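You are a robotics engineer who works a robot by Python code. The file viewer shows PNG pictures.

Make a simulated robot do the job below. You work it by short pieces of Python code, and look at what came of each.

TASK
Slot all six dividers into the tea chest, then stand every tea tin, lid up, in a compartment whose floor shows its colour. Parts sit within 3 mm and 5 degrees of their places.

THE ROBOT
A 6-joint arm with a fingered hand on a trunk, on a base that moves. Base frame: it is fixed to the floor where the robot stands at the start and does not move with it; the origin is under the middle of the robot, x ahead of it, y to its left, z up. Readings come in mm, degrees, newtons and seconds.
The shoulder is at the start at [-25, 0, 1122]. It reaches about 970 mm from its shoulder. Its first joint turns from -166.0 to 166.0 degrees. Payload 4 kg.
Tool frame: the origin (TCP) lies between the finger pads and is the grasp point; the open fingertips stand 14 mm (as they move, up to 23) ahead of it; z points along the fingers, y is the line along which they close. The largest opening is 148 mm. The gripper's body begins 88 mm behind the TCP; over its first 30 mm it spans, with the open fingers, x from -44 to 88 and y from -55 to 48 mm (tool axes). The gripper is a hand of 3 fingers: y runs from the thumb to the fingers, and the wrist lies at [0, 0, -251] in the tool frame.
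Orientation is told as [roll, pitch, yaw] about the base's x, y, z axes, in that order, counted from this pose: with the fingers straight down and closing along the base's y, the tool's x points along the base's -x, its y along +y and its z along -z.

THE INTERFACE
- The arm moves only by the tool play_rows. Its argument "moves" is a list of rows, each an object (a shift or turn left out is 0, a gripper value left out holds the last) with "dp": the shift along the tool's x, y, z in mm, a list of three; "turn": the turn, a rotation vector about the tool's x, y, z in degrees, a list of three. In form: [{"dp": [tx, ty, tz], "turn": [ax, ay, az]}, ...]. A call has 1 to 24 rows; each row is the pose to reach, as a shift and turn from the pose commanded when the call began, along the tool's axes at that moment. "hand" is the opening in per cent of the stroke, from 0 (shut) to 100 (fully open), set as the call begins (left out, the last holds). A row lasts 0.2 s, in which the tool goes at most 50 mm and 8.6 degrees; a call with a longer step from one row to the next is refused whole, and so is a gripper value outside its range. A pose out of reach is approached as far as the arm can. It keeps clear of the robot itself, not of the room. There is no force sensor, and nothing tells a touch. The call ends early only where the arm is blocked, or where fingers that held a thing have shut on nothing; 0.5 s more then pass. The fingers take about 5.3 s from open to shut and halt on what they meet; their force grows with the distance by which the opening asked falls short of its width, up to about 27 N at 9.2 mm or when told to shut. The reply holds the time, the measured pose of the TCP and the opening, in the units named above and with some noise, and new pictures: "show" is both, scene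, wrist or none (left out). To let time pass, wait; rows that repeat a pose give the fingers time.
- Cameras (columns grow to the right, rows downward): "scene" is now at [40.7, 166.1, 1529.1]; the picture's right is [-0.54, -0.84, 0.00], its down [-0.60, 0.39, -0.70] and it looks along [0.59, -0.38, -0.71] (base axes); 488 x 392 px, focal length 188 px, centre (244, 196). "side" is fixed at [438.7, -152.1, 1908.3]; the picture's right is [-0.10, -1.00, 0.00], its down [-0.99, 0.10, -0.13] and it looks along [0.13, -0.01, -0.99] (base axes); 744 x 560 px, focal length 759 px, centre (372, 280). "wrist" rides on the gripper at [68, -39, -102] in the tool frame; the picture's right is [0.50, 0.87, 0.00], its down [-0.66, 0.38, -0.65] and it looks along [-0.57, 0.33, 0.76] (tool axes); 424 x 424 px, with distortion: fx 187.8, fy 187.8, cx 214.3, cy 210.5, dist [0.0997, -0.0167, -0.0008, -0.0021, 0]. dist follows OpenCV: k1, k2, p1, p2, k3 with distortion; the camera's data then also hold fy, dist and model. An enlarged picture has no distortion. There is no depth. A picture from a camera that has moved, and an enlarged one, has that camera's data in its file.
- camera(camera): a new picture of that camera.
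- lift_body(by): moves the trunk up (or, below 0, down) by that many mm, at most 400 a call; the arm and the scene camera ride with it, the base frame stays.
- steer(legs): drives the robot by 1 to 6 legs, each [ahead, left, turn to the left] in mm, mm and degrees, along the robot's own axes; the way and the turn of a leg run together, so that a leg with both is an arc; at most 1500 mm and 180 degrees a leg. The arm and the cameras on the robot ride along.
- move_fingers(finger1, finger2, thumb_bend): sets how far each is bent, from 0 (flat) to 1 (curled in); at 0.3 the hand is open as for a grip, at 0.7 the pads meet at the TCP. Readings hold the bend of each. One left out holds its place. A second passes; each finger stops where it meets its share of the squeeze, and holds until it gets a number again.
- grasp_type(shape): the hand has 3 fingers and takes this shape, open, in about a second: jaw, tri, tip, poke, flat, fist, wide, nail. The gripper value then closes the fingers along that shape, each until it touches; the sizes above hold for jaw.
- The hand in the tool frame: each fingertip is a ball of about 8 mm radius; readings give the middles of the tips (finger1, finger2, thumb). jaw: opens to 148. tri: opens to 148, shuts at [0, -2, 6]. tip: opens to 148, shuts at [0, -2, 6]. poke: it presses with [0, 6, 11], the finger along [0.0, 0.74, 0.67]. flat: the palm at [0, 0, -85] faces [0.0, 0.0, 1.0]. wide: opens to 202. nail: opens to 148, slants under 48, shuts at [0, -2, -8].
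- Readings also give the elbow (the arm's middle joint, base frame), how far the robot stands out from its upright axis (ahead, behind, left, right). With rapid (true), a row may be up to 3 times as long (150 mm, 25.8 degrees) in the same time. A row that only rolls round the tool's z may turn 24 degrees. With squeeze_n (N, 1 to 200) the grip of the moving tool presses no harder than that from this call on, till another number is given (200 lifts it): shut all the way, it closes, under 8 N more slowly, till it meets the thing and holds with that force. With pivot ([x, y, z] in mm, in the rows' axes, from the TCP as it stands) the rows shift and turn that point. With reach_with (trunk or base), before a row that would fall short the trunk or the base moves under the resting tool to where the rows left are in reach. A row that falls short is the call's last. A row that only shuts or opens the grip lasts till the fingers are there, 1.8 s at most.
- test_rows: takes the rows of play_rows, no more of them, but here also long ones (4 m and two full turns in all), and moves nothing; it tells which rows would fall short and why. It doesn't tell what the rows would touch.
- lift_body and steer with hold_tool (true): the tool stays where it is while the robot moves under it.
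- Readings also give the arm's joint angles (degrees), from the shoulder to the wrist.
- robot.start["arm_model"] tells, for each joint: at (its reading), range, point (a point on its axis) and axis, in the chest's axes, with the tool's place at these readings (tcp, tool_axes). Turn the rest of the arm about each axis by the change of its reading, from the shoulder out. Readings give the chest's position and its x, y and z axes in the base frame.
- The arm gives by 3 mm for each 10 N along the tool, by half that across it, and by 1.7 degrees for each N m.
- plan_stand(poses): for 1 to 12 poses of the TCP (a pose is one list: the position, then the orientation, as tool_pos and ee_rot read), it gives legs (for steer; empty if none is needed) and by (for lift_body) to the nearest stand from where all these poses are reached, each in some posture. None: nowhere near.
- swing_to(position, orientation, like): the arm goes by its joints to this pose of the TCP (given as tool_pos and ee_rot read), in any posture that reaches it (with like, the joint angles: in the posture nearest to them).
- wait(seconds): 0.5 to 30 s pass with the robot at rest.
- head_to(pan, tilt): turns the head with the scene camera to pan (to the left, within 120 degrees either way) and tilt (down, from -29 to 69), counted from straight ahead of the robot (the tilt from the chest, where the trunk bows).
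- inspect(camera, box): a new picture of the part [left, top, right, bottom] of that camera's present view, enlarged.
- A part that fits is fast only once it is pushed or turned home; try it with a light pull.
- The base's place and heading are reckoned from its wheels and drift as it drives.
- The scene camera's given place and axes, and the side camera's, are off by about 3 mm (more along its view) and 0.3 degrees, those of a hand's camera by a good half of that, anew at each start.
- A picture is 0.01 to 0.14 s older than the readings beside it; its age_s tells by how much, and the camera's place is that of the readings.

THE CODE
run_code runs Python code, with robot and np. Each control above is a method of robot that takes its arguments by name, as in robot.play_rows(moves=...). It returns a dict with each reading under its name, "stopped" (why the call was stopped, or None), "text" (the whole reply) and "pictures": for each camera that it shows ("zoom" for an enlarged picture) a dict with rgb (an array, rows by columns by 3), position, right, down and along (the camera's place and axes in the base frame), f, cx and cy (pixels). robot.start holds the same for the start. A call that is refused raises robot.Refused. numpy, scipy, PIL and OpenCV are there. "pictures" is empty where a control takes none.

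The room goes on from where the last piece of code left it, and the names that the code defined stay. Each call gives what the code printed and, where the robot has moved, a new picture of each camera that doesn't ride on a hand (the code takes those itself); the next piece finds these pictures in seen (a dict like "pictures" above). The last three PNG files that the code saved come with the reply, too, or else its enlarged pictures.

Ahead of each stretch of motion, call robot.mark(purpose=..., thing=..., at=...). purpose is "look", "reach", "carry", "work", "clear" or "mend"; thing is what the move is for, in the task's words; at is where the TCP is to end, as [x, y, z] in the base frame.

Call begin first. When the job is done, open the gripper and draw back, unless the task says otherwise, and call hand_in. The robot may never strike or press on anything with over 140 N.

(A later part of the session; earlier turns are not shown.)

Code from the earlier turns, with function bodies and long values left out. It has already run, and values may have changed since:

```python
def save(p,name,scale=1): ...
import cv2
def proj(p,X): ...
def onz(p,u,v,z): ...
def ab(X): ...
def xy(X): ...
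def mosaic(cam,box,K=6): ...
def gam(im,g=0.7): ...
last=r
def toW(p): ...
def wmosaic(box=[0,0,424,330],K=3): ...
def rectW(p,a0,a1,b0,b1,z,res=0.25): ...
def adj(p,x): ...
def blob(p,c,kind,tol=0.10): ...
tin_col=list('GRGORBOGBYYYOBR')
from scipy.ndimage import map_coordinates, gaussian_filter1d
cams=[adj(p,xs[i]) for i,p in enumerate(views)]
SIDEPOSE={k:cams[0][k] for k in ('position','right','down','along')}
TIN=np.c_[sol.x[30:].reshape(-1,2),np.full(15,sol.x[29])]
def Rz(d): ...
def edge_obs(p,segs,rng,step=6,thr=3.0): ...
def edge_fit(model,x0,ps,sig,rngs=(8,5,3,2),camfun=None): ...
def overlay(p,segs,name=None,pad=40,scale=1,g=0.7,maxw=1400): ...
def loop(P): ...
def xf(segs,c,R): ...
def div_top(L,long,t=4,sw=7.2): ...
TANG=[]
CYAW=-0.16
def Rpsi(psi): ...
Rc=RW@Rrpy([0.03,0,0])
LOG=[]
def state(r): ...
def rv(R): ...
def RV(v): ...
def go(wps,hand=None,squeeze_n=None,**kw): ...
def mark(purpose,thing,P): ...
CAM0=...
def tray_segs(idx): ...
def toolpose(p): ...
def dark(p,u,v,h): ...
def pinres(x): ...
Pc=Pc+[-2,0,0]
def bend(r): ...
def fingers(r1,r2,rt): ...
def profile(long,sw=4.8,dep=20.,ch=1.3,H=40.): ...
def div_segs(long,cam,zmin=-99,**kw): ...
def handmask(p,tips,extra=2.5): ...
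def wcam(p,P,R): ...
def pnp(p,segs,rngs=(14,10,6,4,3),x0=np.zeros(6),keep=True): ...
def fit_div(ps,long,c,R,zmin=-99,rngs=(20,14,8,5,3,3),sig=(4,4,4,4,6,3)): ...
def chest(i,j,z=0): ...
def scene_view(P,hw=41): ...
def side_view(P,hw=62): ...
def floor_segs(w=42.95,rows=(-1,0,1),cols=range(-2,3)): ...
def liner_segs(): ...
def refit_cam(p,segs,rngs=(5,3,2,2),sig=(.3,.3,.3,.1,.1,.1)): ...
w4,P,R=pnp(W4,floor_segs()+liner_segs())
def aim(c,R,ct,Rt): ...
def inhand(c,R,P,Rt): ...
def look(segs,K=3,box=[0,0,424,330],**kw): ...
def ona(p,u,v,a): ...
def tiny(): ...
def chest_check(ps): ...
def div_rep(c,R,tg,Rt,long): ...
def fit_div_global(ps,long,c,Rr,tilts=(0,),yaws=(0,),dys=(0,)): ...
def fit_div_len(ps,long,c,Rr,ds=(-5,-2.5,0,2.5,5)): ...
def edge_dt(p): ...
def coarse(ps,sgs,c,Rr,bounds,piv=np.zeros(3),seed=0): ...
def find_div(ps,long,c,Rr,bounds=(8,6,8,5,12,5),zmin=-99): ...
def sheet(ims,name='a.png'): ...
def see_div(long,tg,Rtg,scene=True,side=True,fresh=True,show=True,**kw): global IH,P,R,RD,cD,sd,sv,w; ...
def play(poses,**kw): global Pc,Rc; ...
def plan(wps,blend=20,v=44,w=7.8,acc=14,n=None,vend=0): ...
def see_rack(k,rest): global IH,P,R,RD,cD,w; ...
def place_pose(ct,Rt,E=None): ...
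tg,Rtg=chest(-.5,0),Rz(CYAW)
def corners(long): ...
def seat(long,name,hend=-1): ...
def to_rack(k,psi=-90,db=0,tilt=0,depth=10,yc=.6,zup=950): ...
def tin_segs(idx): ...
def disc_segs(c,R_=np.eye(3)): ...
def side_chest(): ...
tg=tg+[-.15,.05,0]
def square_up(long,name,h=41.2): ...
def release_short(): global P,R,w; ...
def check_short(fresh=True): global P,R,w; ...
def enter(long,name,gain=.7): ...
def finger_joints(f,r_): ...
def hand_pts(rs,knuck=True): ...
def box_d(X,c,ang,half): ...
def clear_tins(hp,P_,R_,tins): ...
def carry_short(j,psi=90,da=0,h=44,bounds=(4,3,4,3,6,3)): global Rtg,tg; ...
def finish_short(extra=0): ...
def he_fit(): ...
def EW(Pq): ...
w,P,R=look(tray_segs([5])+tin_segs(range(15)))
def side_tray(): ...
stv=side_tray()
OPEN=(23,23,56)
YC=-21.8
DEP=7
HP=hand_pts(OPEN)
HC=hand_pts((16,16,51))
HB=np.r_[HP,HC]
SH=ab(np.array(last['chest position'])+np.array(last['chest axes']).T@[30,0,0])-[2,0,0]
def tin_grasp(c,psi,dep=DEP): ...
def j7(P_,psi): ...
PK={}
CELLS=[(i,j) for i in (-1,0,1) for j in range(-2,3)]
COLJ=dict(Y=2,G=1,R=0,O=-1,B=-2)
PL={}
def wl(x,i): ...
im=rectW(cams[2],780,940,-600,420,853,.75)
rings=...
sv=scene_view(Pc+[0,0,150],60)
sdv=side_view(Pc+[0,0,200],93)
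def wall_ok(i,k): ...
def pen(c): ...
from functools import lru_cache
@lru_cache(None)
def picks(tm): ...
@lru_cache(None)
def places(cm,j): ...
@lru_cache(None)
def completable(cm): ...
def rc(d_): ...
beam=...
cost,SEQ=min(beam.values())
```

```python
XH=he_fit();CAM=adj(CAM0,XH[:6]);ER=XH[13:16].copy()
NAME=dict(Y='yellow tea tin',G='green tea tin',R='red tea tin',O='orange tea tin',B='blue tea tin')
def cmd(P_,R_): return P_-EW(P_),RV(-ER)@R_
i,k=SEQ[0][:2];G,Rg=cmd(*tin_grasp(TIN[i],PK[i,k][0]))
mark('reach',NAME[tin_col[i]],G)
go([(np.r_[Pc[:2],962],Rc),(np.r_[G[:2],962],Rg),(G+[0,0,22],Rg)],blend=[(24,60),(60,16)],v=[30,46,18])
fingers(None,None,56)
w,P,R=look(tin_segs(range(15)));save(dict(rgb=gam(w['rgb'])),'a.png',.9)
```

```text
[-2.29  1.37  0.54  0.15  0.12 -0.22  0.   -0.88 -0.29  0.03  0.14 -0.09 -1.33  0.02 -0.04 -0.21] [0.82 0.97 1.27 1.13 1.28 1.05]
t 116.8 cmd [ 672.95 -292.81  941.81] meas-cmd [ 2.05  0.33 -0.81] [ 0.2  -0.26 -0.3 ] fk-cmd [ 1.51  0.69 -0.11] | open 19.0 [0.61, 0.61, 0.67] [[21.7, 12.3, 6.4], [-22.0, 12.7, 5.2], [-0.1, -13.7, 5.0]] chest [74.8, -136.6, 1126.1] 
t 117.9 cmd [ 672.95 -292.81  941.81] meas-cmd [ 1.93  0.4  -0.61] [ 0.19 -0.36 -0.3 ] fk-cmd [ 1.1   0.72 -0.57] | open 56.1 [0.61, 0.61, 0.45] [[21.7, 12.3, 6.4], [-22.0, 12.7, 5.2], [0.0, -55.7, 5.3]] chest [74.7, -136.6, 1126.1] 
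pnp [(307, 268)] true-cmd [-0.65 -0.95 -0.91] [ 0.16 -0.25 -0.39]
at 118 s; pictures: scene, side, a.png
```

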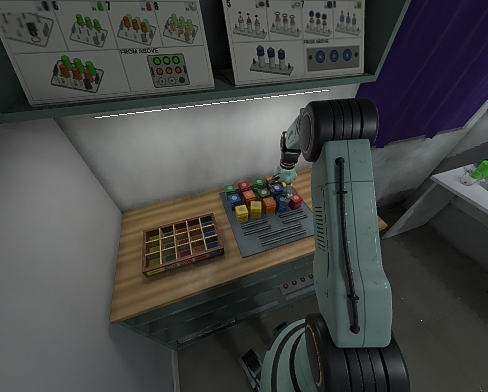

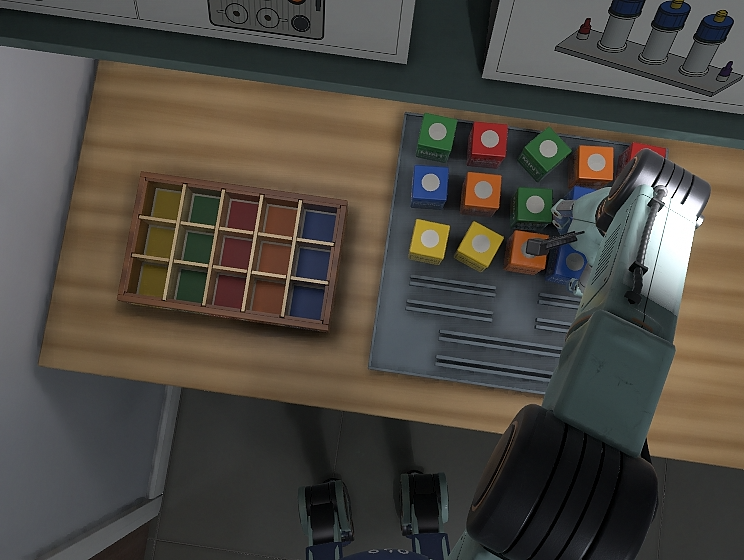

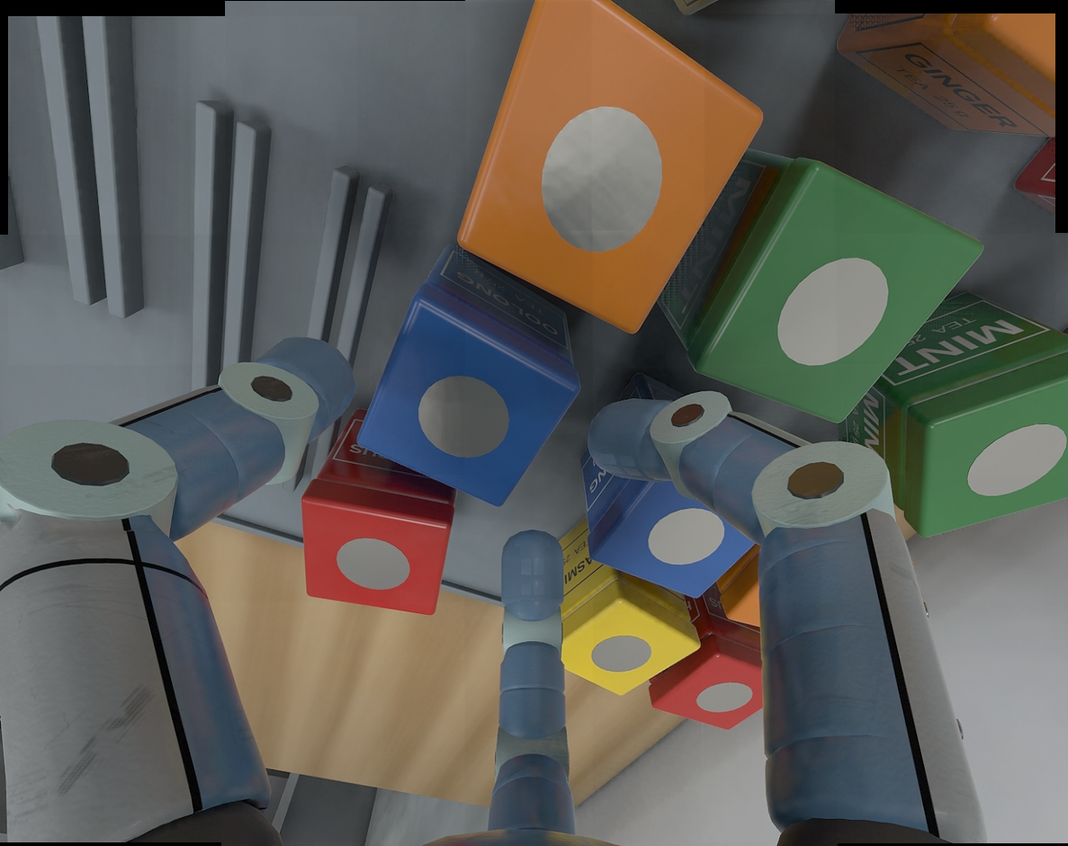

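```python
wpre=w
YC=-21.2
G,Rg=cmd(*tin_grasp(TIN[i],PK[i,k][0]))
go([(G+[.2,0,.3],Rg)],v=10,squeeze_n=12)
fingers(16,16,49)
w,P,R=look(tin_segs([j for j in range(15) if j!=i]))
def face(p,c,ang,hw=22.4,res=.12):
    Z,Y=np.meshgrid(np.arange(4,-66,-res),np.arange(-28,28,res),indexing='ij')
    uv=proj(p,np.stack([np.full_like(Z,hw),Y,Z],-1)@Rz(ang).T+c).astype(np.float32)
    return gam(cv2.remap(p['rgb'],uv[...,0],uv[...,1],cv2.INTER_CUBIC))
sheet([face(cams[3],TIN[9],TANG[9]+180),face(cams[2],TIN[11],TANG[11]+180),face(w,TIN[13],TANG[13]+90)])
print(blob(w,TIN[i],'disc')-TIN[i])
```

```text
t 119.0 cmd [ 672.55 -292.75  920.1 ] meas-cmd [0.29 0.26 0.4 ] [ 0.2  -0.26 -0.3 ] fk-cmd [ 1.24  0.06 -0.88] | open 56.3 [0.61, 0.61, 0.45] [[21.7, 12.3, 6.4], [-22.0, 12.7, 5.2], [0.0, -55.7, 5.3]] chest [74.7, -136.6, 1126.1] 
t 120.3 cmd [ 672.55 -292.75  920.1 ] meas-cmd [0.39 0.29 0.6 ] [ 0.19 -0.36 -0.3 ] fk-cmd [ 1.24  0.06 -0.88] | open 46.0 [0.66, 0.66, 0.47] [[13.9, 7.4, 5.5], [-13.3, 7.9, 5.6], [0.4, -50.9, 6.1]] chest [74.7, -136.6, 1126.1] 
pnp [(255, 207)] true-cmd [-0.44 -1.02 -1.16] [ 0.12 -0.28 -0.4 ]
[-0.47 -0.04  0.  ]
at 120 s; pictures: scene, side, a.png
```

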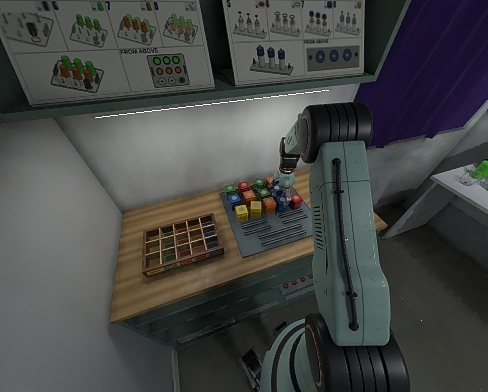

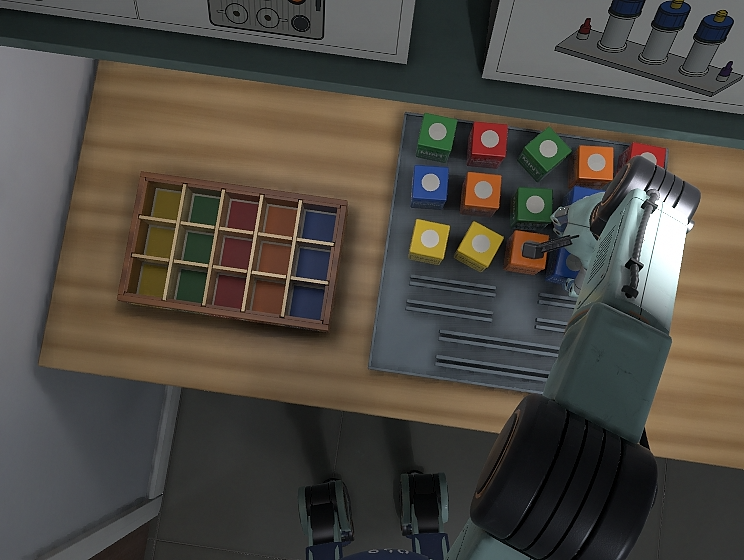

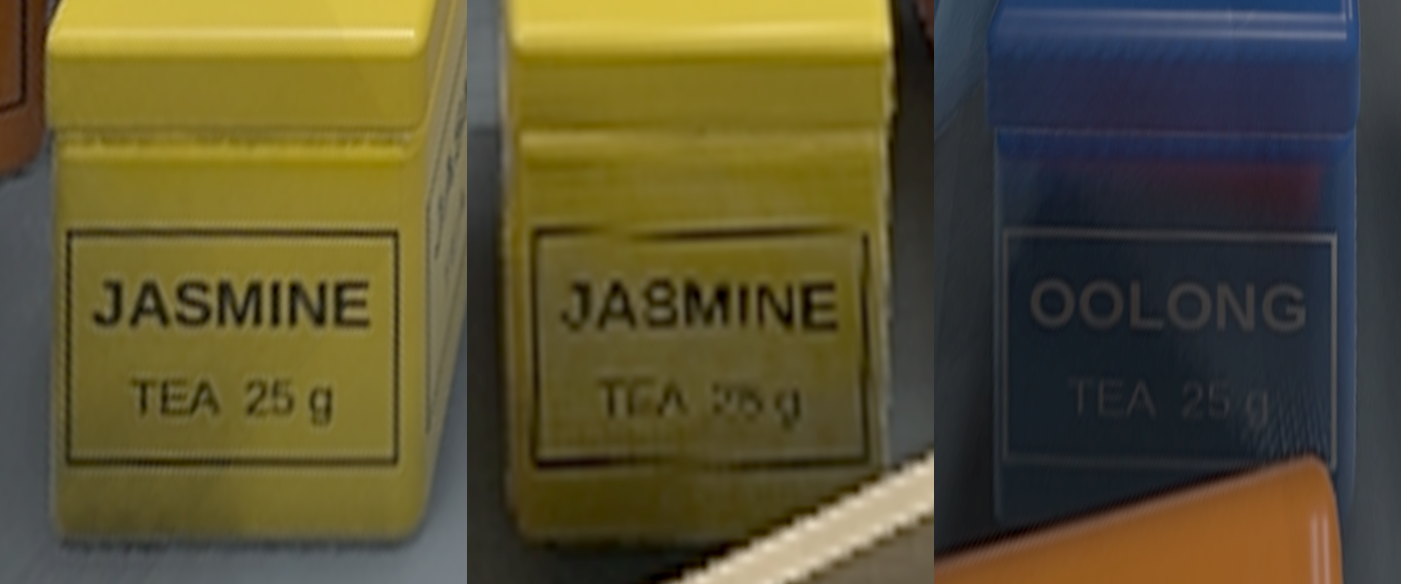

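```python
_edge_obs=edge_obs
def ridge_obs(p,segs,rng):
    im=p['fl'][...,1];out=[];ss=np.arange(-rng-4,rng+4.01,.5)
    for si,(A,B) in enumerate(segs):
        a,b=proj(p,A),proj(p,B);L=np.linalg.norm(b-a);d_=(b-a)/L;n=np.array([-d_[1],d_[0]]);N=int(np.clip(L/7,2,20))
        for t in (np.arange(N)+.5)/N*.9+.05:
            c=a+(b-a)*t
            if not(0<c[0]<im.shape[1] and 0<c[1]<im.shape[0]) or ('mask' in p and p['mask'][int(c[1]),int(c[0])]): continue
            pts=c+ss[:,None,None]*n+np.linspace(-4,4,7)[None,:,None]*d_
            pr=map_coordinates(im,[pts[...,1],pts[...,0]],order=1).mean(1);g=-p['ridge']*gaussian_filter1d(pr-pr.mean(),2,order=2)*4
            k=8+g[8:-8].argmax()
            if g[k]<.8 or g[k]<g[k-1] or g[k]<g[k+1]: continue
            out.append((si,*(c+(ss[k]+.25*(g[k-1]-g[k+1])/(g[k-1]-2*g[k]+g[k+1]-1e-9))*n)))
    return np.array(out).reshape(-1,3)
def edge_obs(p,segs,rng,**kw): return ridge_obs(p,segs,rng) if p.get('ridge') else _edge_obs(p,segs,rng,**kw)
def tin_edges(cam):
    s=disc_segs(np.zeros(3));rr=2.
    def sil(a,b,n1,n2):
        v=cam-(a+b)/2
        if (v@n1)*(v@n2)>=0: return
        n=np.cross(b-a,v);n/=np.linalg.norm(n);n*=np.sign(n@(n1+n2));s.append((a+rr*n,b+rr*n))
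    for q in range(4):
        Q=Rz(90*q);ex,ey,ez=Q.T
        sil(Q@[21,-20,-2.2],Q@[21,20,-2.2],ex,ez)
        sil(Q@[20.3,20.3,-16],Q@[20.3,20.3,-59],ex,ey)
        if cam@ex>30: sil(Q@[20.3,-20,-60],Q@[20.3,20,-60],ex,-ez)
    return s
def tin_labels(cam): return [s for q in range(4) if (Rz(90*q)[:,0]@cam-22.4)/np.linalg.norm(cam)>.15 for s in xf(loop([(22.4,-19.8,-23.8),(22.4,19.8,-23.8),(22.4,19.8,-51.5),(22.4,-19.8,-51.5)]),np.zeros(3),Rz(90*q))]
def fit_tin(p,c,Rr,col,bounds=(3,3,4,4,4,5)):
    cam=Rr.T@(p['position']-c);sg=[tin_edges(cam),tin_labels(cam)];best=None
    if 'fl' not in p: p['fl']=np.sqrt(p['rgb'].astype(np.float32)*255)
    for c1,R1 in ((c,Rr),coarse([p],sg[:1],c,Rr,bounds,np.array([0,0,-8.]))[:2]):
        x,n=edge_fit(lambda x,i:xf(sg[i],c1+x[:3],RV(x[3:])@R1),np.zeros(6),[p,dict(p,ridge=-1 if col in 'YO' else 1)],(3,3,3,3,3,3),rngs=(8,5,3,2));sc=n[0][1]+n[1][1]
        if best is None or sc>best[0]: best=(sc,c1+x[:3],RV(x[3:])@R1,n)
    return best[1],best[2],best[3],xf(sg[0]+sg[1],best[1],best[2])
c_,R_,n,_=fit_tin(wpre,TIN[i],Rz(TANG[i]),'B');print('before',n,c_-TIN[i],rv(R_@Rz(-TANG[i])))
cD,RD,n,_=fit_tin(w,TIN[i],Rz(TANG[i]),'B');print('gripped',n,cD-TIN[i],rv(RD@Rz(-TANG[i])));IH=inhand(cD,RD,P,R);print(IH[0])
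sc_=side_chest();chest_check([sc_]);GRID=[]
for c_,lg in [(chest(.5,0),1),(chest(-.5,0),1)]+[(chest(0,j),0) for j in (1.5,.5,-.5,-1.5)]:
    m=lambda x,i:xf(div_top(265 if lg else 159.1,lg,4.05,7.25),c_+[x[0],x[1],.1],Rz(CYAW+x[2]+(0 if lg else 90)))
    x,n=edge_fit(m,[0,0,0],[sc_],[1,1,1],rngs=(3,2,2));print(x,n);GRID+=m(x,0)
FILLED={};LEFT=set(range(15))
def chest_segs(): return GRID+liner_segs()+[s for c in FILLED.values() for s in disc_segs(c)]
def see_tin(col,show=True):
    global w,P,R,cD,RD,IH
    w,P,R=look(chest_segs(),rngs=(9,6,4,3,2),x0=np.r_[EW(Pc),ER])
    cD,RD,n,sg=fit_tin(w,P+R@IH[0],R@IH[1],col);IH=inhand(cD,RD,P,R)
    print('tin',n,'in hand',IH[0],'top',cD-tg,'bottom',cD+RD@[0,0,-62]-tg+[0,0,22],'rot',rv(RD@Rtg.T))
    if show: sheet([overlay(w,sg+GRID,maxw=640)])
    return n
def carry_tin(i,cell,k2,zc=996):
    global tg,Rtg
    tg=chest(*cell,22)+[.05,.08,0];Rtg=Rz(CYAW+90*np.round(rv(Rpsi(k2)@IH[1])[2]/90))
    Rh=Rtg@IH[1].T;Pt,Rt=cmd(tg-Rh@IH[0],Rh)
    mark('carry',NAME[tin_col[i]],Pt)
    ps=plan([(np.r_[Pc[:2],zc],Rc),(np.r_[Pt[:2],zc],Rt),(Pt+[0,0,45],Rt)],blend=[(10,30),(30,10)],v=[28,46,16]);print(len(ps))
    play(ps);LEFT.discard(i)
carry_tin(i,SEQ[0][3],SEQ[0][4])
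see_tin('B')
```

```text
before [(155, 113), (49, 49)] [0.06 0.38 0.53] [-0.02 -0.   -0.18]
gripped [(108, 85), (50, 47)] [-0.44  0.29  0.45] [-0.09 -0.04 -0.52]
[  0.54 -21.89  -1.86]
chest moved [0.05 0.14 0.  ] [(1336, 1127)]
[0.08 0.21 0.01] [(188, 188)]
[0.27 0.09 0.02] [(191, 191)]
[-0.15  0.32  0.02] [(53, 53)]
[ 0.18 -0.05  0.04] [(54, 54)]
[0.21 0.09 0.01] [(54, 54)]
[ 0.38 -0.    0.12] [(53, 53)]
18
t 124.4 cmd [574.51  55.35 965.63] meas-cmd [0.98 0.54 0.77] [-0.1  -0.27 -0.29] fk-cmd [ 1.83  0.42 -0.38] | open 46.3 [0.65, 0.66, 0.47] [[15.1, 8.9, 5.9], [-13.7, 9.0, 4.3], [0.2, -50.3, 5.4]] chest [74.7, -136.6, 1126.1] 
pnp [(512, 473)] true-cmd [ 0.12 -1.19 -0.09] [-0.07  0.18 -0.45]
tin [(127, 110), (51, 51)] in hand [  0.49 -21.45  -1.9 ] top [ 0.34 -0.2  45.16] bottom [ 1.34 -0.45  5.17] rot [-0.23 -0.92 -0.18]
at 124 s; pictures: scene, side, a.png
```

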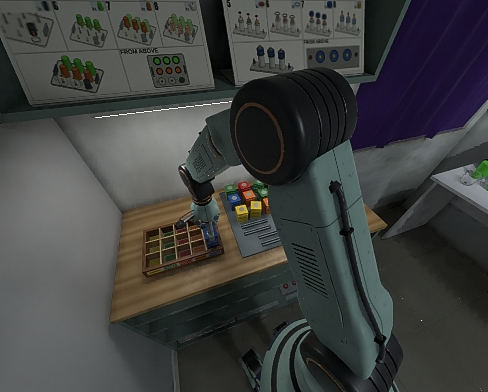

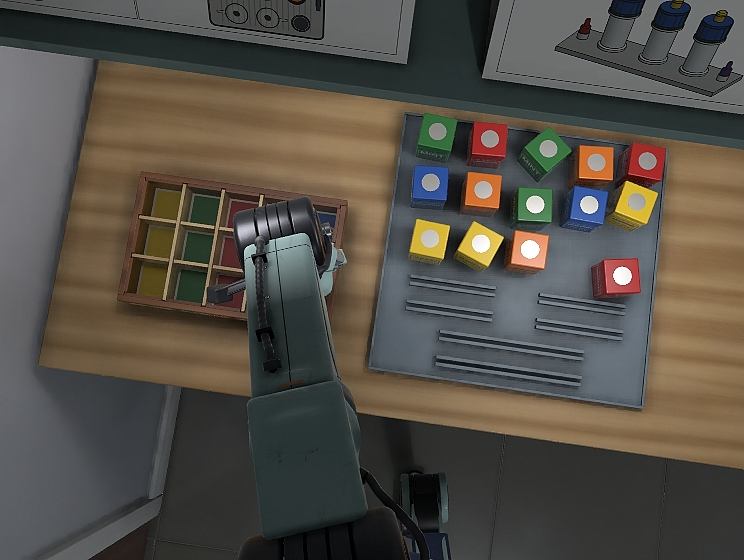

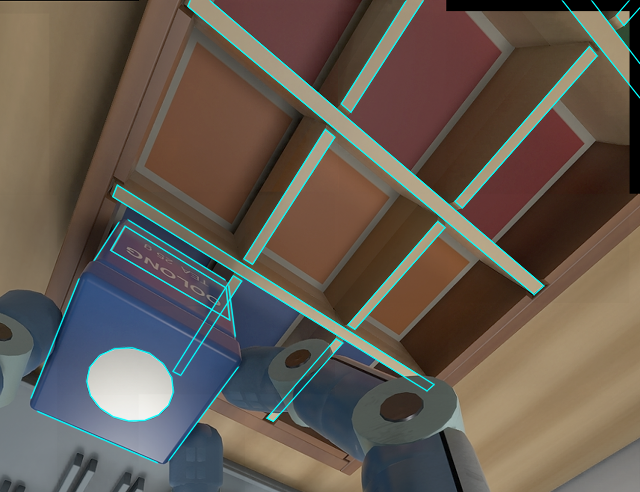

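```python
_fit_tin=fit_tin
def fit_tin(p,c,Rr,col,**kw):
    c_,R_,n,sg=_fit_tin(p,c,Rr,col,**kw);v=c_-p['position'];return c_+.55*v/np.linalg.norm(v),R_,n,sg
v_=cD-w['position'];cD=cD+.55*v_/np.linalg.norm(v_)
def lower_tin(i,hend=0):
    Pt,Rt=aim(cD,RD,tg,Rtg);h0=(cD-tg)[2]
    mark('carry',NAME[tin_col[i]],Pt+[0,0,hend])
    hs=[h0-1,41.8,39.3,35.5,29,21,13,6,1.7,0] if hend==0 else [h0-1,41.8,39.3,35.5]+[hend+(35.5-hend)*k for k in (.72,.42,.17,0)]
    play([(Pt+[0,0,h_],Rt) for h_ in hs])
    see_tin(tin_col[i]);return abs((cD-tg)[2]-hend)<2.5
def release_tin(i,cell):
    global w,P,R
    mark('clear',NAME[tin_col[i]],Pc+[0,0,40])
    fingers(*OPEN)
    w,P,R=look(chest_segs(),rngs=(9,6,4,3,2),x0=np.r_[EW(Pc),ER],keep=False)
    c_,R_,n,sg=fit_tin(w,np.r_[cD[:2],tg[2]],Rtg,tin_col[i]);print('released',n,c_-tg,rv(R_@Rtg.T));sheet([overlay(w,sg,maxw=400,pad=90)])
    b_=blob(w,np.r_[c_[:2],922.4],'disc');FILLED[cell]=b_ if b_ is not None else np.r_[c_[:2],922.4]
if lower_tin(i): release_tin(i,SEQ[0][3])
```

```text
t 126.7 cmd [574.06  55.93 920.59] meas-cmd [ 3.42 -0.17  1.51] [-0.13 -0.09  0.13] fk-cmd [ 2.65  0.1  -0.25] | open 46.3 [0.65, 0.66, 0.47] [[15.1, 8.9, 5.9], [-13.7, 9.0, 4.3], [0.2, -50.3, 5.4]] chest [74.8, -136.6, 1126.1] 
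pnp [(428, 415)] true-cmd [ 1.12 -1.39  0.41] [-0.11  0.09 -0.16]
tin [(114, 85), (18, 1)] in hand [  0.61 -21.45  -2.4 ] top [0.93 0.11 1.43] bottom [ -1.01   1.54 -38.52] rot [ 1.31  1.8  -0.53]
t 127.7 cmd [574.06  55.93 920.59] meas-cmd [ 3.2  -0.12  1.51] [ 0.07  0.02 -0.06] fk-cmd [2.9  0.19 0.63] | open 57.1 [0.61, 0.61, 0.45] [[21.8, 11.6, 6.0], [-20.3, 12.0, 5.5], [-0.4, -56.8, 5.7]] chest [74.7, -136.6, 1126.1] 
pnp [(463, 413)] true-cmd [ 0.84 -1.34  0.39] [-0.11  0.08 -0.17]
released [(144, 107), (23, 21)] [ 0.2  -0.88  0.42] [2.12 0.67 0.49]
at 128 s; pictures: scene, side, a.png
```

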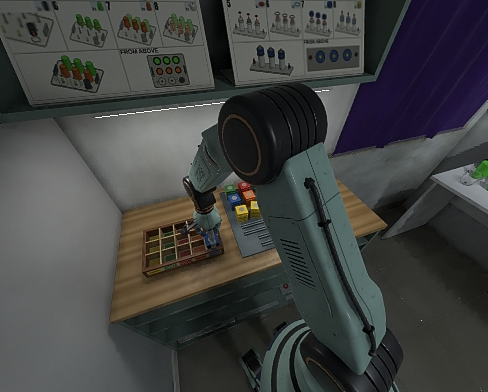

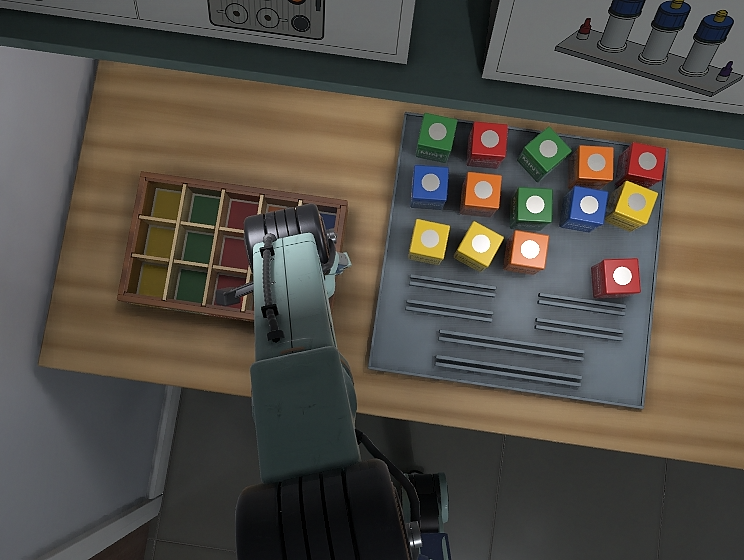

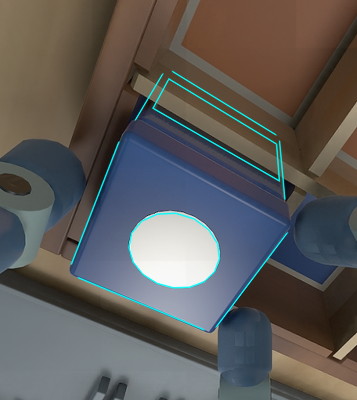

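```python
YC=-21.5
def fit_lid(p,c,Rr):
    cam=Rr.T@(p['position']-c);sg=[s for s in tin_edges(cam) if s[0][2]>-10];best=None
    for c1,R1 in ((c,Rr),coarse([p],[sg],c,Rr,(3,3,5,1,1,4))[:2]):
        x,n=edge_fit(lambda x,i:xf(sg,c1+x[:3],RV(x[3:])@R1),np.zeros(6),[p],(3,3,3,.3,.3,3),rngs=(8,5,3,2))
        if best is None or n[0][1]>best[0]: best=(n[0][1],c1+x[:3],RV(x[3:])@R1,n)
    v=best[1]-p['position'];return best[1]+.55*v/np.linalg.norm(v),best[2],best[3],xf(sg,best[1],best[2])
def path_check(ps,skip,held=False):
    ob=[(TIN[j],TANG[j]) for j in LEFT if j!=skip]+[(c,0) for c in FILLED.values()];m=99;wa=0;rch=0
    hp=HC if held else HP
    if held: hp=np.r_[hp,[np.r_[IH[0]+IH[1]@[x_,y_,-62],0] for x_ in (-23,-8,8,23) for y_ in (-23,-8,8,23)]]
    pr=(Pc,Rc)
    for q in ps:
        for t in (.5,1):
            P_=pr[0]+(q[0]-pr[0])*t;P_=P_+EW(P_);R_=RV(t*rv(q[1]@pr[1].T))@pr[1]
            if held or np.linalg.norm((P_-Pc)[:2])>4: m=min(m,clear_tins(hp,P_,R_,ob))
            wa=max(wa,P_[0]+50,(P_+R_@[72,-42,-102])[0]+24,((hp[:,:3]@R_.T+P_)[:,0]+hp[:,3]).max());rch=max(rch,np.linalg.norm(P_-R_[:,2]*251-SH))
        pr=q
    print('rows',len(ps),'clear %.1f wall %.0f reach %.0f'%(m,wa,rch));assert m>0 and wa<876 and rch<720
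def fit24(wps,**kw):
    ps=plan(wps,**kw)
    if len(ps)>24: ps=plan(wps,**dict(kw,v=[x if x<40 else 49.5 for x in kw['v']],w=8.4,acc=19))
    return ps
def report(r):
    global last;last=r
    P_,R_,Pf,Rf=state(r);LOG.append((Pc.copy(),Rc.copy(),{k:v for k,v in r.items() if k!='pictures'}))
    print('t',r['t'],'cmd',Pc.round(1),'fk-cmd',(Pf-Pc).round(1),'tips y',[t[1] for t in r['fingertips']],'chest z',r['chest position'][2],('STOP '+str(r['stopped'])) if r['stopped'] else '')
def lean(P_,R_):
    v=P_+[0,0,251]-SH;ex=np.linalg.norm(v)-712
    return R_ if ex<=0 else RV(np.cross([0,0,1],-v/np.linalg.norm(v))*np.degrees(ex/251))@R_
def pick_tin(i,k,dep=DEP,hover=False):
    global w,P,R,cD,RD,IH
    Gt,Rt=tin_grasp(TIN[i],k+TANG[i],dep);G,Rg=cmd(Gt,Rt)
    mark('reach',NAME[tin_col[i]],G);A2=np.r_[G[:2],962]
    ps=fit24([(np.r_[Pc[:2],max(962,Pc[2]+30)],Rc),(A2,lean(A2,Rg)),(G+[0,0,19],Rg)]+([] if hover else [(G,Rg)]),blend=[(20,50),(50,11),2],v=[26,47,18,10][:3 if hover else 4])
    path_check(ps,i);play(ps)
    if hover:
        w,P,R=look(tin_segs(LEFT),x0=np.r_[EW(Pc),ER]);go([(Gt-.7*(P-Pc)-.3*EW(Gt),Rg)],v=10)
    fingers(16,16,49)
    assert 43<last['opening']<50
    if len(LEFT)>6: w,P,R=look(tin_segs(LEFT),rngs=(9,6,4,3,2),x0=np.r_[EW(Pc),ER],keep=False)
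    else:
        W_=wmosaic([30,90,260,300]);W_['mask']=handmask(W_,last['fingertips']);P,R=Pc+EW(Pc),RV(ER)@Rc;w=wcam(W_,P,R)
    cD,RD,n,sg=fit_tin(w,TIN[i],Rz(TANG[i]),tin_col[i]);IH=inhand(cD,RD,P,R);print('gripped',n,cD-TIN[i],rv(RD@Rz(-TANG[i])),IH[0])
    assert np.linalg.norm(cD-TIN[i])<4
    IH=(IH[0],Rt.T@Rz(TANG[i]))
def carry_tin(i,cell,k2,zc=997):
    global tg,Rtg
    tg=chest(*cell,22)+[.1,.1,0];Rtg=Rz(CYAW+90*np.round(rv(Rpsi(k2)@IH[1])[2]/90))
    Rh=Rtg@IH[1].T;Pt,Rt=cmd(tg-Rh@IH[0],Rh)
    mark('carry',NAME[tin_col[i]],Pt);A1=np.r_[Pc[:2],zc]
    ps=fit24([(A1,lean(A1,Rc)),(np.r_[Pt[:2],zc],Rt),(Pt+[0,0,45],Rt)],blend=[(10,30),(30,9)],v=[28,47,16])
    path_check(ps,i,True);play(ps);LEFT.discard(i)
def lower_tin(i,hend=0):
    global w,P,R,cD
    Pt,Rt=aim(cD,RD,tg,Rtg);h0=(cD-tg)[2]
    mark('carry',NAME[tin_col[i]],Pt+[0,0,hend])
    hs=[h0-1,41.8,39.3,35.5,29,21,13,6,1.5,-.3] if hend==0 else [h0-1,41.8,39.3,35.5]+[hend+(35.5-hend)*k for k in (.72,.42,.17,0)]
    play([(Pt+[0,0,h_],Rt) for h_ in hs])
    w,P,R=look(chest_segs(),rngs=(9,6,4,3,2),x0=np.r_[EW(Pc),ER])
    cD,R_,n,sg=fit_lid(w,P+R@IH[0],R@IH[1]);print('lowered',n,cD-tg,'slip',R.T@(cD-P)-IH[0]);sheet([overlay(w,sg,maxw=400,pad=90)])
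    return abs((cD-tg)[2]-hend)<2.5 and n[0][1]>.6*n[0][0]
def release_tin(i,cell):
    global w,P,R
    mark('clear',NAME[tin_col[i]],Pc+[0,0,40])
    fingers(*OPEN)
    w,P,R=look(chest_segs(),rngs=(9,6,4,3,2),x0=np.r_[EW(Pc),ER],keep=False)
    c_,R_,n,sg=fit_lid(w,np.r_[cD[:2],tg[2]],Rtg);print('released',n,c_-tg,rv(R_@Rtg.T));sheet([overlay(w,sg,maxw=400,pad=90)])
    b_=blob(w,np.r_[c_[:2],922.4],'disc');FILLED[cell]=b_ if b_ is not None else np.r_[c_[:2],922.4]
    assert abs((c_-tg)[2])<2.5 and n[0][1]>.6*n[0][0]
def put_tin(i,cell,hend=0):
    n=see_tin(tin_col[i])
    assert n[0][1]>.6*n[0][0] and n[1][1]>20 and np.linalg.norm((cD-tg)[:2])<3 and np.linalg.norm(rv(RD@Rtg.T))<4,'check fit'
    assert lower_tin(i,hend),'not down'
    release_tin(i,cell)
def do(step,hover=False):
    i,k,_,cell,k2,_=SEQ[step];print('---',step,tin_col[i],SEQ[step])
    pick_tin(i,k,hover=hover);carry_tin(i,cell,k2);put_tin(i,cell)
do(1)
```

```text
--- 1 R (1, -90, 4.2, (-1, 0), 0, 38.5)
rows 16 clear 3.9 wall 872 reach 697
t 131.2 cmd [ 822.6 -158.2  920.1] fk-cmd [2.  0.9 0.2] tips y [11.6, 12.0, -56.6] chest z 1126.1 
t 132.5 cmd [ 822.6 -158.2  920.1] fk-cmd [ 1.4  0.9 -0.4] tips y [9.1, 9.1, -51.4] chest z 1126.1 
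pnp [(254, 168)] true-cmd [-0.32 -0.61 -0.13] [ 0.19  0.07 -0.34]
gripped [(129, 120), (51, 51)] [-0.18  0.35  0.15] [-0.05 -0.43  0.82] [ -0.12 -21.8   -0.41]
rows 21 clear 9.0 wall 872 reach 702
t 137.2 cmd [552.7 183.6 966.9] fk-cmd [2.4 0.9 1.3] tips y [8.8, 9.4, -50.1] chest z 1126.1 
pnp [(702, 619)] true-cmd [-0.02 -0.95  1.14] [-0.14  0.06 -0.51]
tin [(127, 106), (49, 45)] in hand [  0.29 -21.32  -0.47] top [-0.99  0.62 46.28] bottom [2.42 0.21 6.37] rot [-0.38 -3.15  0.01]
t 139.7 cmd [553.6 183.  920.5] fk-cmd [2.  0.8 0.6] tips y [8.1, 8.5, -50.1] chest z 1126.1 
pnp [(554, 502)] true-cmd [-0.11 -0.46  0.59] [ 0.06 -0.25 -0.14]
lowered [(85, 78)] [0.55 0.67 0.71] slip [-0.49  0.18 -1.67]
t 140.6 cmd [553.6 183.  920.5] fk-cmd [ 1.8  1.3 -0.3] tips y [12.8, 13.2, -56.0] chest z 1126.1 
pnp [(596, 538)] true-cmd [ 0.01 -0.5   0.01] [ 0.14 -0.22 -0.17]
released [(117, 117)] [ 0.67 -0.08  1.09] [-0.34  0.71  0.03]
at 141 s; pictures: scene, side, a.png
```

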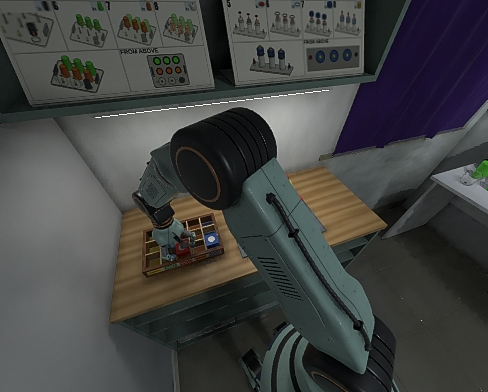

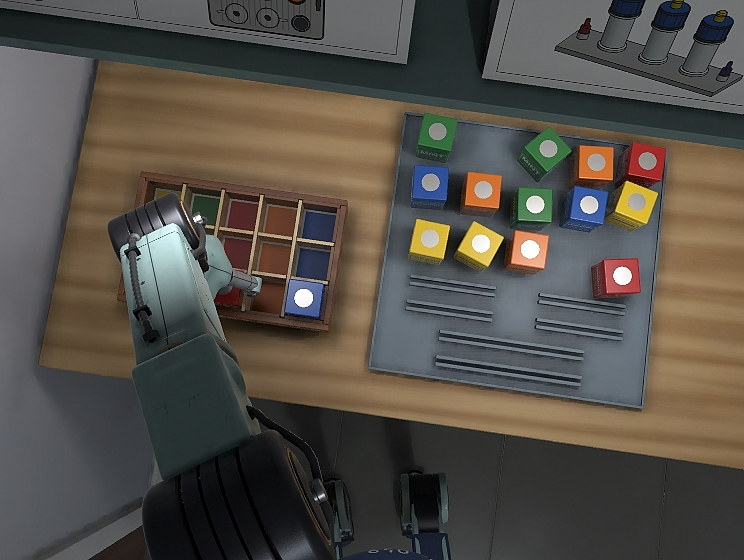

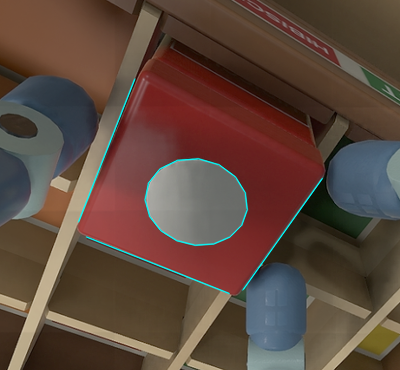

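```python
do(2);do(3)
```

```text
--- 2 B (5, 0, 4.2, (0, -2), 0, 5.4)
rows 16 clear 4.0 wall 785 reach 604
t 144.3 cmd [728.8 -66.8 919.8] fk-cmd [ 1.8 -0.3 -0.4] tips y [12.8, 13.2, -56.0] chest z 1126.1 
t 145.5 cmd [728.8 -66.8 919.8] fk-cmd [ 2.2 -0.3 -0.4] tips y [10.4, 8.4, -49.8] chest z 1126.1 
pnp [(232, 156)] true-cmd [-0.24 -1.84 -1.02] [-0.42 -0.09 -0.13]
gripped [(125, 108), (47, 43)] [-0.07 -0.27  0.  ] [-0.96 -0.33 -0.45] [ -0.   -20.96  -1.3 ]
rows 14 clear 6.8 wall 782 reach 610
t 148.6 cmd [605.6  76.7 966.2] fk-cmd [ 1.6  1.7 -0.5] tips y [8.4, 8.0, -50.9] chest z 1126.1 
pnp [(705, 541)] true-cmd [-0.7   0.05 -0.61] [ 0.02  0.35 -0.07]
tin [(125, 92), (49, 49)] in hand [ -0.18 -22.17  -0.83] top [-0.68 -0.13 44.12] bottom [1.14 1.89 4.18] rot [ 1.87 -1.68 -0.13]
t 150.9 cmd [606.3  76.8 921. ] fk-cmd [ 2.   1.2 -0.2] tips y [8.4, 8.0, -50.9] chest z 1126.1 
pnp [(656, 487)] true-cmd [-0.11 -0.76 -0.14] [ 0.22 -0.23 -0.21]
lowered [(74, 61)] [ 0.56 -0.85  0.95] slip [-0.   -0.08 -0.88]
t 152.0 cmd [606.3  76.8 921. ] fk-cmd [2.3 1.3 0.7] tips y [11.7, 12.8, -55.7] chest z 1126.1 
pnp [(673, 517)] true-cmd [-0.18 -0.78  0.24] [ 0.21 -0.22 -0.21]
released [(108, 93)] [ 0.37 -1.69  0.43] [-0.03 -1.29  0.14]
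--- 3 G (2, 0, 9.3, (-1, 1), -90, 5.7)
rows 17 clear 9.0 wall 874 reach 695
t 155.7 cmd [ 813.2 -222.7  920.1] fk-cmd [ 2.4  0.  -0.1] tips y [11.5, 11.9, -55.7] chest z 1126.1 
t 157.0 cmd [ 813.2 -222.7  920.1] fk-cmd [ 2.3  0.  -0.1] tips y [8.8, 8.6, -50.9] chest z 1126.1 
pnp [(126, 89)] true-cmd [-0.23 -0.87 -0.01] [ 0.04 -0.65 -0.13]
gripped [(127, 100), (48, 26)] [-0.7   0.37  0.63] [ 0.71 -0.25  1.89] [  0.96 -21.93  -0.99]
rows 21 clear 6.9 wall 872 reach 700
t 161.5 cmd [574.8 213.8 966.4] fk-cmd [ 2.1  0.8 -0.7] tips y [9.4, 8.0, -50.0] chest z 1126.1 
pnp [(789, 681)] true-cmd [ 0.8  -1.09 -0.53] [0.07 0.37 0.04]
tin [(104, 90), (37, 37)] in hand [  0.41 -20.98   3.76] top [ 1.25 -0.56 39.93] bottom [ 0.74 -2.1  -0.05] rot [-1.43  0.45 -2.14]
t 163.8 cmd [573.5 215.  926.3] fk-cmd [2.5 0.4 0. ] tips y [9.4, 8.0, -50.0] chest z 1126.1 
pnp [(743, 662)] true-cmd [ 0.71 -1.74  0.12] [ 0.13 -0.08 -0.44]
lowered [(88, 88)] [-0.07 -0.52  0.81] slip [ 0.01  0.05 -0.6 ]
t 165.0 cmd [573.5 215.  926.3] fk-cmd [2.5 0.5 0. ] tips y [11.5, 11.6, -55.8] chest z 1126.1 
pnp [(798, 692)] true-cmd [ 0.46 -1.58  0.03] [ 0.12 -0.08 -0.44]
released [(118, 115)] [-0.36 -0.61  0.65] [ 0.32  0.11 -0.6 ]
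at 165 s; pictures: scene, side, a.png
```

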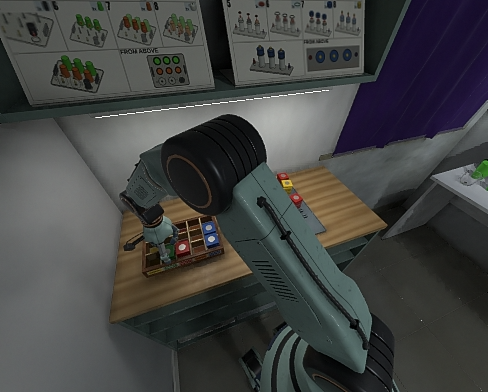

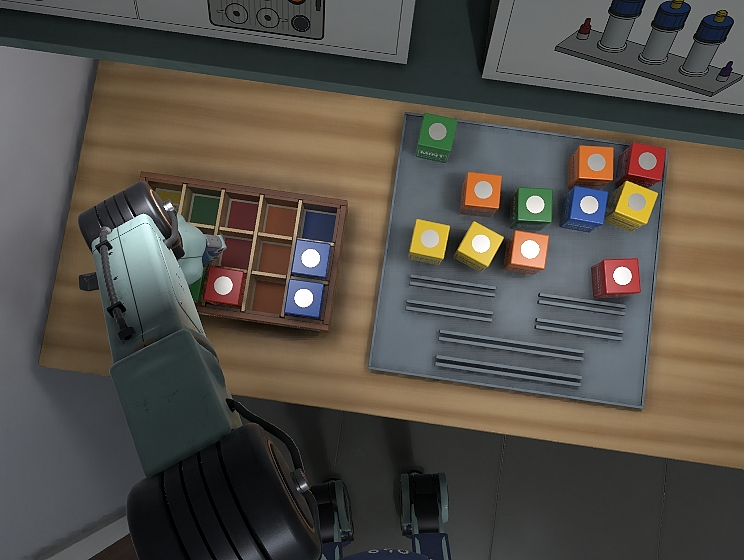

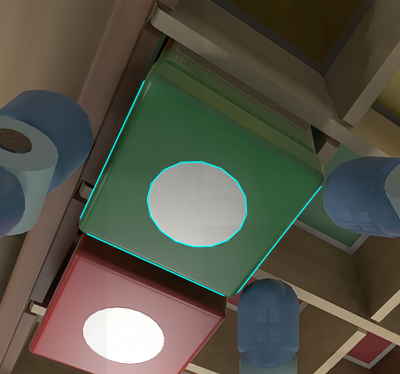

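```python
def recheck():
    stv=side_tray();o={}
    for j in sorted(LEFT):
        b_=blob(stv,TIN[j],'disc');o[j]=None if b_ is None else (b_-TIN[j])[:2].round(1).tolist()
    print(o)
recheck()
sdv=side_view(chest(0,-1,22),93);chest_check([sdv]);print({c:(None if b_ is None else (b_-chest(*c,22))[:2].round(1).tolist()) for c in FILLED for b_ in [blob(sdv,FILLED[c],'disc')]})
rem=set(LEFT);fl=list(FILLED)
for s_ in SEQ[4:]:
    i,k,_,cell,k2,_=s_;rem.discard(i)
    print(s_,[(round(float(clear_tins(HB,*tin_grasp(TIN[i],k+TANG[i],dp),[(TIN[j],TANG[j]) for j in rem])),1),round(float(clear_tins(HB,*tin_grasp(chest(*cell,22),k2,dp),[(chest(*c,22),0) for c in fl])),1)) for dp in (7,9,10)]);fl.append(cell)
for l in LOG[-5:]: print(l[2]['fingertips'],l[2]['opening'],l[2]['joint angles'])
tiny()
```

```text
{0: [-0.0, 0.0], 3: [0.0, 0.0], 4: [0.0, 0.0], 6: [-0.0, -0.0], 7: [0.0, 0.0], 8: [0.0, -0.0], 9: [0.0, -0.0], 10: [0.0, -0.0], 11: [0.0, -0.0], 12: [-0.0, 0.0], 14: [0.0, 0.0]}
chest moved [0.06 0.11 0.02] [(1092, 853)]
{(-1, -2): [0.3, -0.3], (-1, 0): [1.4, 0.0], (0, -2): [0.6, -1.4], (-1, 1): None}
(14, -180, 23.3, (0, 0), -180, 5.7) [(23.3, 5.4), (22.9, 5.4), (22.6, 5.4)]
(10, -90, 4.2, (-1, 2), -90, 5.7) [(4.3, 5.4), (2.6, 5.4), (2.1, 5.4)]
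(3, 0, 0.5, (-1, -1), 90, 5.4) [(0.2, 5.2), (-0.1, 5.1), (-0.2, 5.1)]
(4, 0, 5.6, (1, 0), 0, 5.4) [(5.3, 5.2), (5.2, 5.1), (5.2, 5.1)]
(9, -90, 22.6, (1, 2), -180, 30.4) [(22.5, 30.7), (22.1, 30.5), (21.9, 30.4)]
(8, -180, 5.2, (1, -2), -180, 5.7) [(4.9, 5.4), (4.7, 5.4), (4.5, 5.4)]
(7, -180, 3.8, (1, 1), -90, 5.4) [(3.5, 5.2), (3.2, 5.1), (3.0, 5.1)]
(12, -90, 8.6, (1, -1), -90, 5.4) [(8.7, 5.2), (8.0, 5.1), (7.9, 5.1)]
(6, 0, 8.9, (0, -1), 0, -12.5) [(9.0, -12.8), (8.3, -13.3), (8.1, -13.3)]
(11, 0, 66.4, (0, 2), 0, 5.4) [(66.5, 5.2), (65.5, 5.1), (65.0, 5.1)]
(0, 0, 99.0, (0, 1), 0, -12.5) [(99.0, -12.8), (99.0, -13.3), (99.0, -13.3)]
[[20.4, 11.5, 6.8], [-21.0, 11.9, 5.6], [-0.2, -55.7, 5.8]] 56.7 [23.5, 56.8, 0.0, 45.9, 3.3, 70.1, -58.9]
[[15.3, 8.8, 6.2], [-14.0, 8.6, 5.9], [0.3, -50.9, 6.3]] 46.6 [23.5, 56.8, 0.0, 45.9, 3.3, 70.1, -58.9]
[[14.4, 9.4, 5.7], [-16.4, 8.0, 5.6], [0.3, -50.0, 5.6]] 46.4 [-23.1, 29.5, 0.0, 91.4, -3.5, 52.3, 38.4]
[[14.4, 9.4, 5.7], [-16.4, 8.0, 5.6], [0.3, -50.0, 5.6]] 46.4 [-22.7, 32.0, 0.0, 94.5, -2.9, 45.0, 36.2]
[[20.7, 11.5, 6.3], [-20.7, 11.6, 6.3], [-0.6, -55.8, 6.9]] 56.5 [-22.7, 32.0, 0.0, 94.5, -2.9, 45.0, 36.2]
at 165 s; pictures: z.png
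```

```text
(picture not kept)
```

```python
def pick_tin(i,k,dep=9.5,hover=False):
    global w,P,R,cD,RD,IH
    Gt,Rt=tin_grasp(TIN[i],k+TANG[i],dep);G,Rg=cmd(Gt,Rt)
    mark('reach',NAME[tin_col[i]],G);A2=np.r_[G[:2],962]
    ps=fit24([(np.r_[Pc[:2],max(962,Pc[2]+30)],Rc),(A2,lean(A2,Rg)),(G+[0,0,12+dep],Rg)]+([] if hover else [(G,Rg)]),blend=[(20,50),(50,11),2],v=[26,47,18,10][:3 if hover else 4])
    path_check(ps,i);play(ps,squeeze_n=17)
    if hover:
        w,P,R=look(tin_segs(LEFT),x0=np.r_[EW(Pc),ER]);go([(Gt-.7*(P-Pc)-.3*EW(Gt),Rg)],v=10)
    fingers(15.5,15.5,48.3)
    assert 42<last['opening']<50
    W_=wmosaic([30,90,260,300]);W_['mask']=handmask(W_,last['fingertips']);P,R=Pc+EW(Pc),RV(ER)@Rc;w=wcam(W_,P,R)
    cD,RD,n,sg=fit_tin(w,TIN[i],Rz(TANG[i]),tin_col[i]);IH=inhand(cD,RD,P,R);print('gripped',n,cD-TIN[i],rv(RD@Rz(-TANG[i])),IH[0])
    assert np.linalg.norm(cD-TIN[i])<4
    IH=(IH[0],Rt.T@Rz(TANG[i]))
def carry_tin(i,cell,k2,zc=998):
    global tg,Rtg
    tg=chest(*cell,22.4)+[.1,.1,0];Rtg=Rz(CYAW+90*np.round(rv(Rpsi(k2)@IH[1])[2]/90))
    Rh=Rtg@IH[1].T;Pt,Rt=cmd(tg-Rh@IH[0],Rh)
    mark('carry',NAME[tin_col[i]],Pt);A1=np.r_[Pc[:2],zc]
    for acc in (8,10,12,14,17,20,24):
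        ps=plan([(A1,lean(A1,Rc)),(np.r_[Pt[:2],zc],Rt),(Pt+[0,0,45.5],Rt)],blend=[(12,30),(30,10)],v=[24 if acc<14 else 32,47 if acc<14 else 49.5,16],w=7.8 if acc<14 else 8.4,acc=acc)
        if len(ps)<=24: break
    path_check(ps,i,True);play(ps);LEFT.discard(i)
def do(step,hover=False,dep=9.5):
    i,k,_,cell,k2,_=SEQ[step];print('---',step,tin_col[i],SEQ[step])
    pick_tin(i,k,dep,hover=hover);carry_tin(i,cell,k2);put_tin(i,cell)
do(4)
OPEN=(23,23,55)
do(5,dep=9)
```

```text
--- 4 R (14, -180, 23.3, (0, 0), -180, 5.7)
rows 22 clear 18.1 wall 732 reach 585
t 169.7 cmd [ 645.3 -375.7  917.3] fk-cmd [ 1.6  0.4 -0.6] tips y [11.5, 11.6, -55.8] chest z 1126.1 
t 170.9 cmd [ 645.3 -375.7  917.3] fk-cmd [ 1.4  0.7 -0.1] tips y [8.3, 8.8, -49.0] chest z 1126.1 
gripped [(127, 107), (46, 40)] [-0.1  -1.06  0.42] [ 0.7  -0.54 -0.78] [ -0.29 -20.47  -3.92]
rows 24 clear 5.5 wall 732 reach 591
t 176.3 cmd [606.  141.2 964.4] fk-cmd [ 1.8  1.7 -0. ] tips y [8.7, 7.7, -49.1] chest z 1126.1 
pnp [(780, 683)] true-cmd [-0.4  -0.27 -0.54] [-0.17 -0.25 -0.37]
tin [(129, 105), (53, 47)] in hand [ -0.27 -20.84  -4.49] top [-0.66  1.22 45.63] bottom [1.27 1.39 5.66] rot [ 0.16 -1.78 -0.49]
t 178.6 cmd [606.7 140.  918.6] fk-cmd [ 1.   0.4 -0.3] tips y [8.7, 7.7, -49.8] chest z 1126.1 
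pnp [(623, 502)] true-cmd [-1.04 -1.37 -0.5 ] [ 0.11  0.06 -0.34]
lowered [(82, 82)] [-0.61 -0.95  0.2 ] slip [-0.02 -0.18 -0.37]
t 179.6 cmd [606.7 140.  918.6] fk-cmd [ 1.   0.4 -0.3] tips y [12.9, 11.9, -55.4] chest z 1126.1 
pnp [(613, 489)] true-cmd [-1.   -1.38 -0.35] [ 0.15  0.02 -0.34]
released [(110, 104)] [-0.81 -0.13 -0.02] [-0.01 -0.22 -0.17]
--- 5 Y (10, -90, 4.2, (-1, 2), -90, 5.7)
rows 20 clear 2.5 wall 726 reach 551
t 183.9 cmd [676.1 -98.9 917.7] fk-cmd [ 1.1  2.  -1.1] tips y [11.6, 11.9, -55.4] chest z 1126.1 
t 185.2 cmd [676.1 -98.9 917.7] fk-cmd [ 1.4  1.9 -1.1] tips y [7.7, 7.4, -49.5] chest z 1126.1 
gripped [(128, 126), (51, 46)] [ 0.42 -1.24  1.2 ] [-0.01 -0.01  0.12] [ -1.21 -21.    -4.2 ]
rows 23 clear 6.6 wall 726 reach 593
t 190.3 cmd [573.9 268.9 964. ] fk-cmd [ 2.3  1.3 -1.1] tips y [8.7, 8.2, -48.7] chest z 1126.1 
pnp [(672, 591)] true-cmd [ 0.65 -1.18 -1.05] [ 0.19  0.06 -0.15]
tin [(67, 44), (6, 1)] in hand [ -1.45 -21.76  -1.53] top [-0.64 -0.21 41.85] bottom [0.35 3.44 1.96] rot [ 3.37 -0.92  0.26]
Traceback (most recent call last):
  File "code72", line 30, in <module>
    do(5,dep=9)
    ~~^^^^^^^^^
  File "code72", line 27, in do
    pick_tin(i,k,dep,hover=hover);carry_tin(i,cell,k2);put_tin(i,cell)
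                                                       ~~~~~~~^^^^^^^^
  File "code69", line 74, in put_tin
    assert n[0][1]>.6*n[0][0] and n[1][1]>20 and np.linalg.norm((cD-tg)[:2])<3 and np.linalg.norm(rv(RD@Rtg.T))<4,'check fit'
           ^^^^^^^^^^^^^^^^^^^^^^^^^^^^^^^^^^^^^^^^^^^^^^^^^^^^^^^^^^^^^^^^^^^^^^^^^^^^^^^^^^^^^^^^^^^^^^^^^^^^^^
AssertionError: check fit
at 190 s; pictures: scene, side, a.png
```

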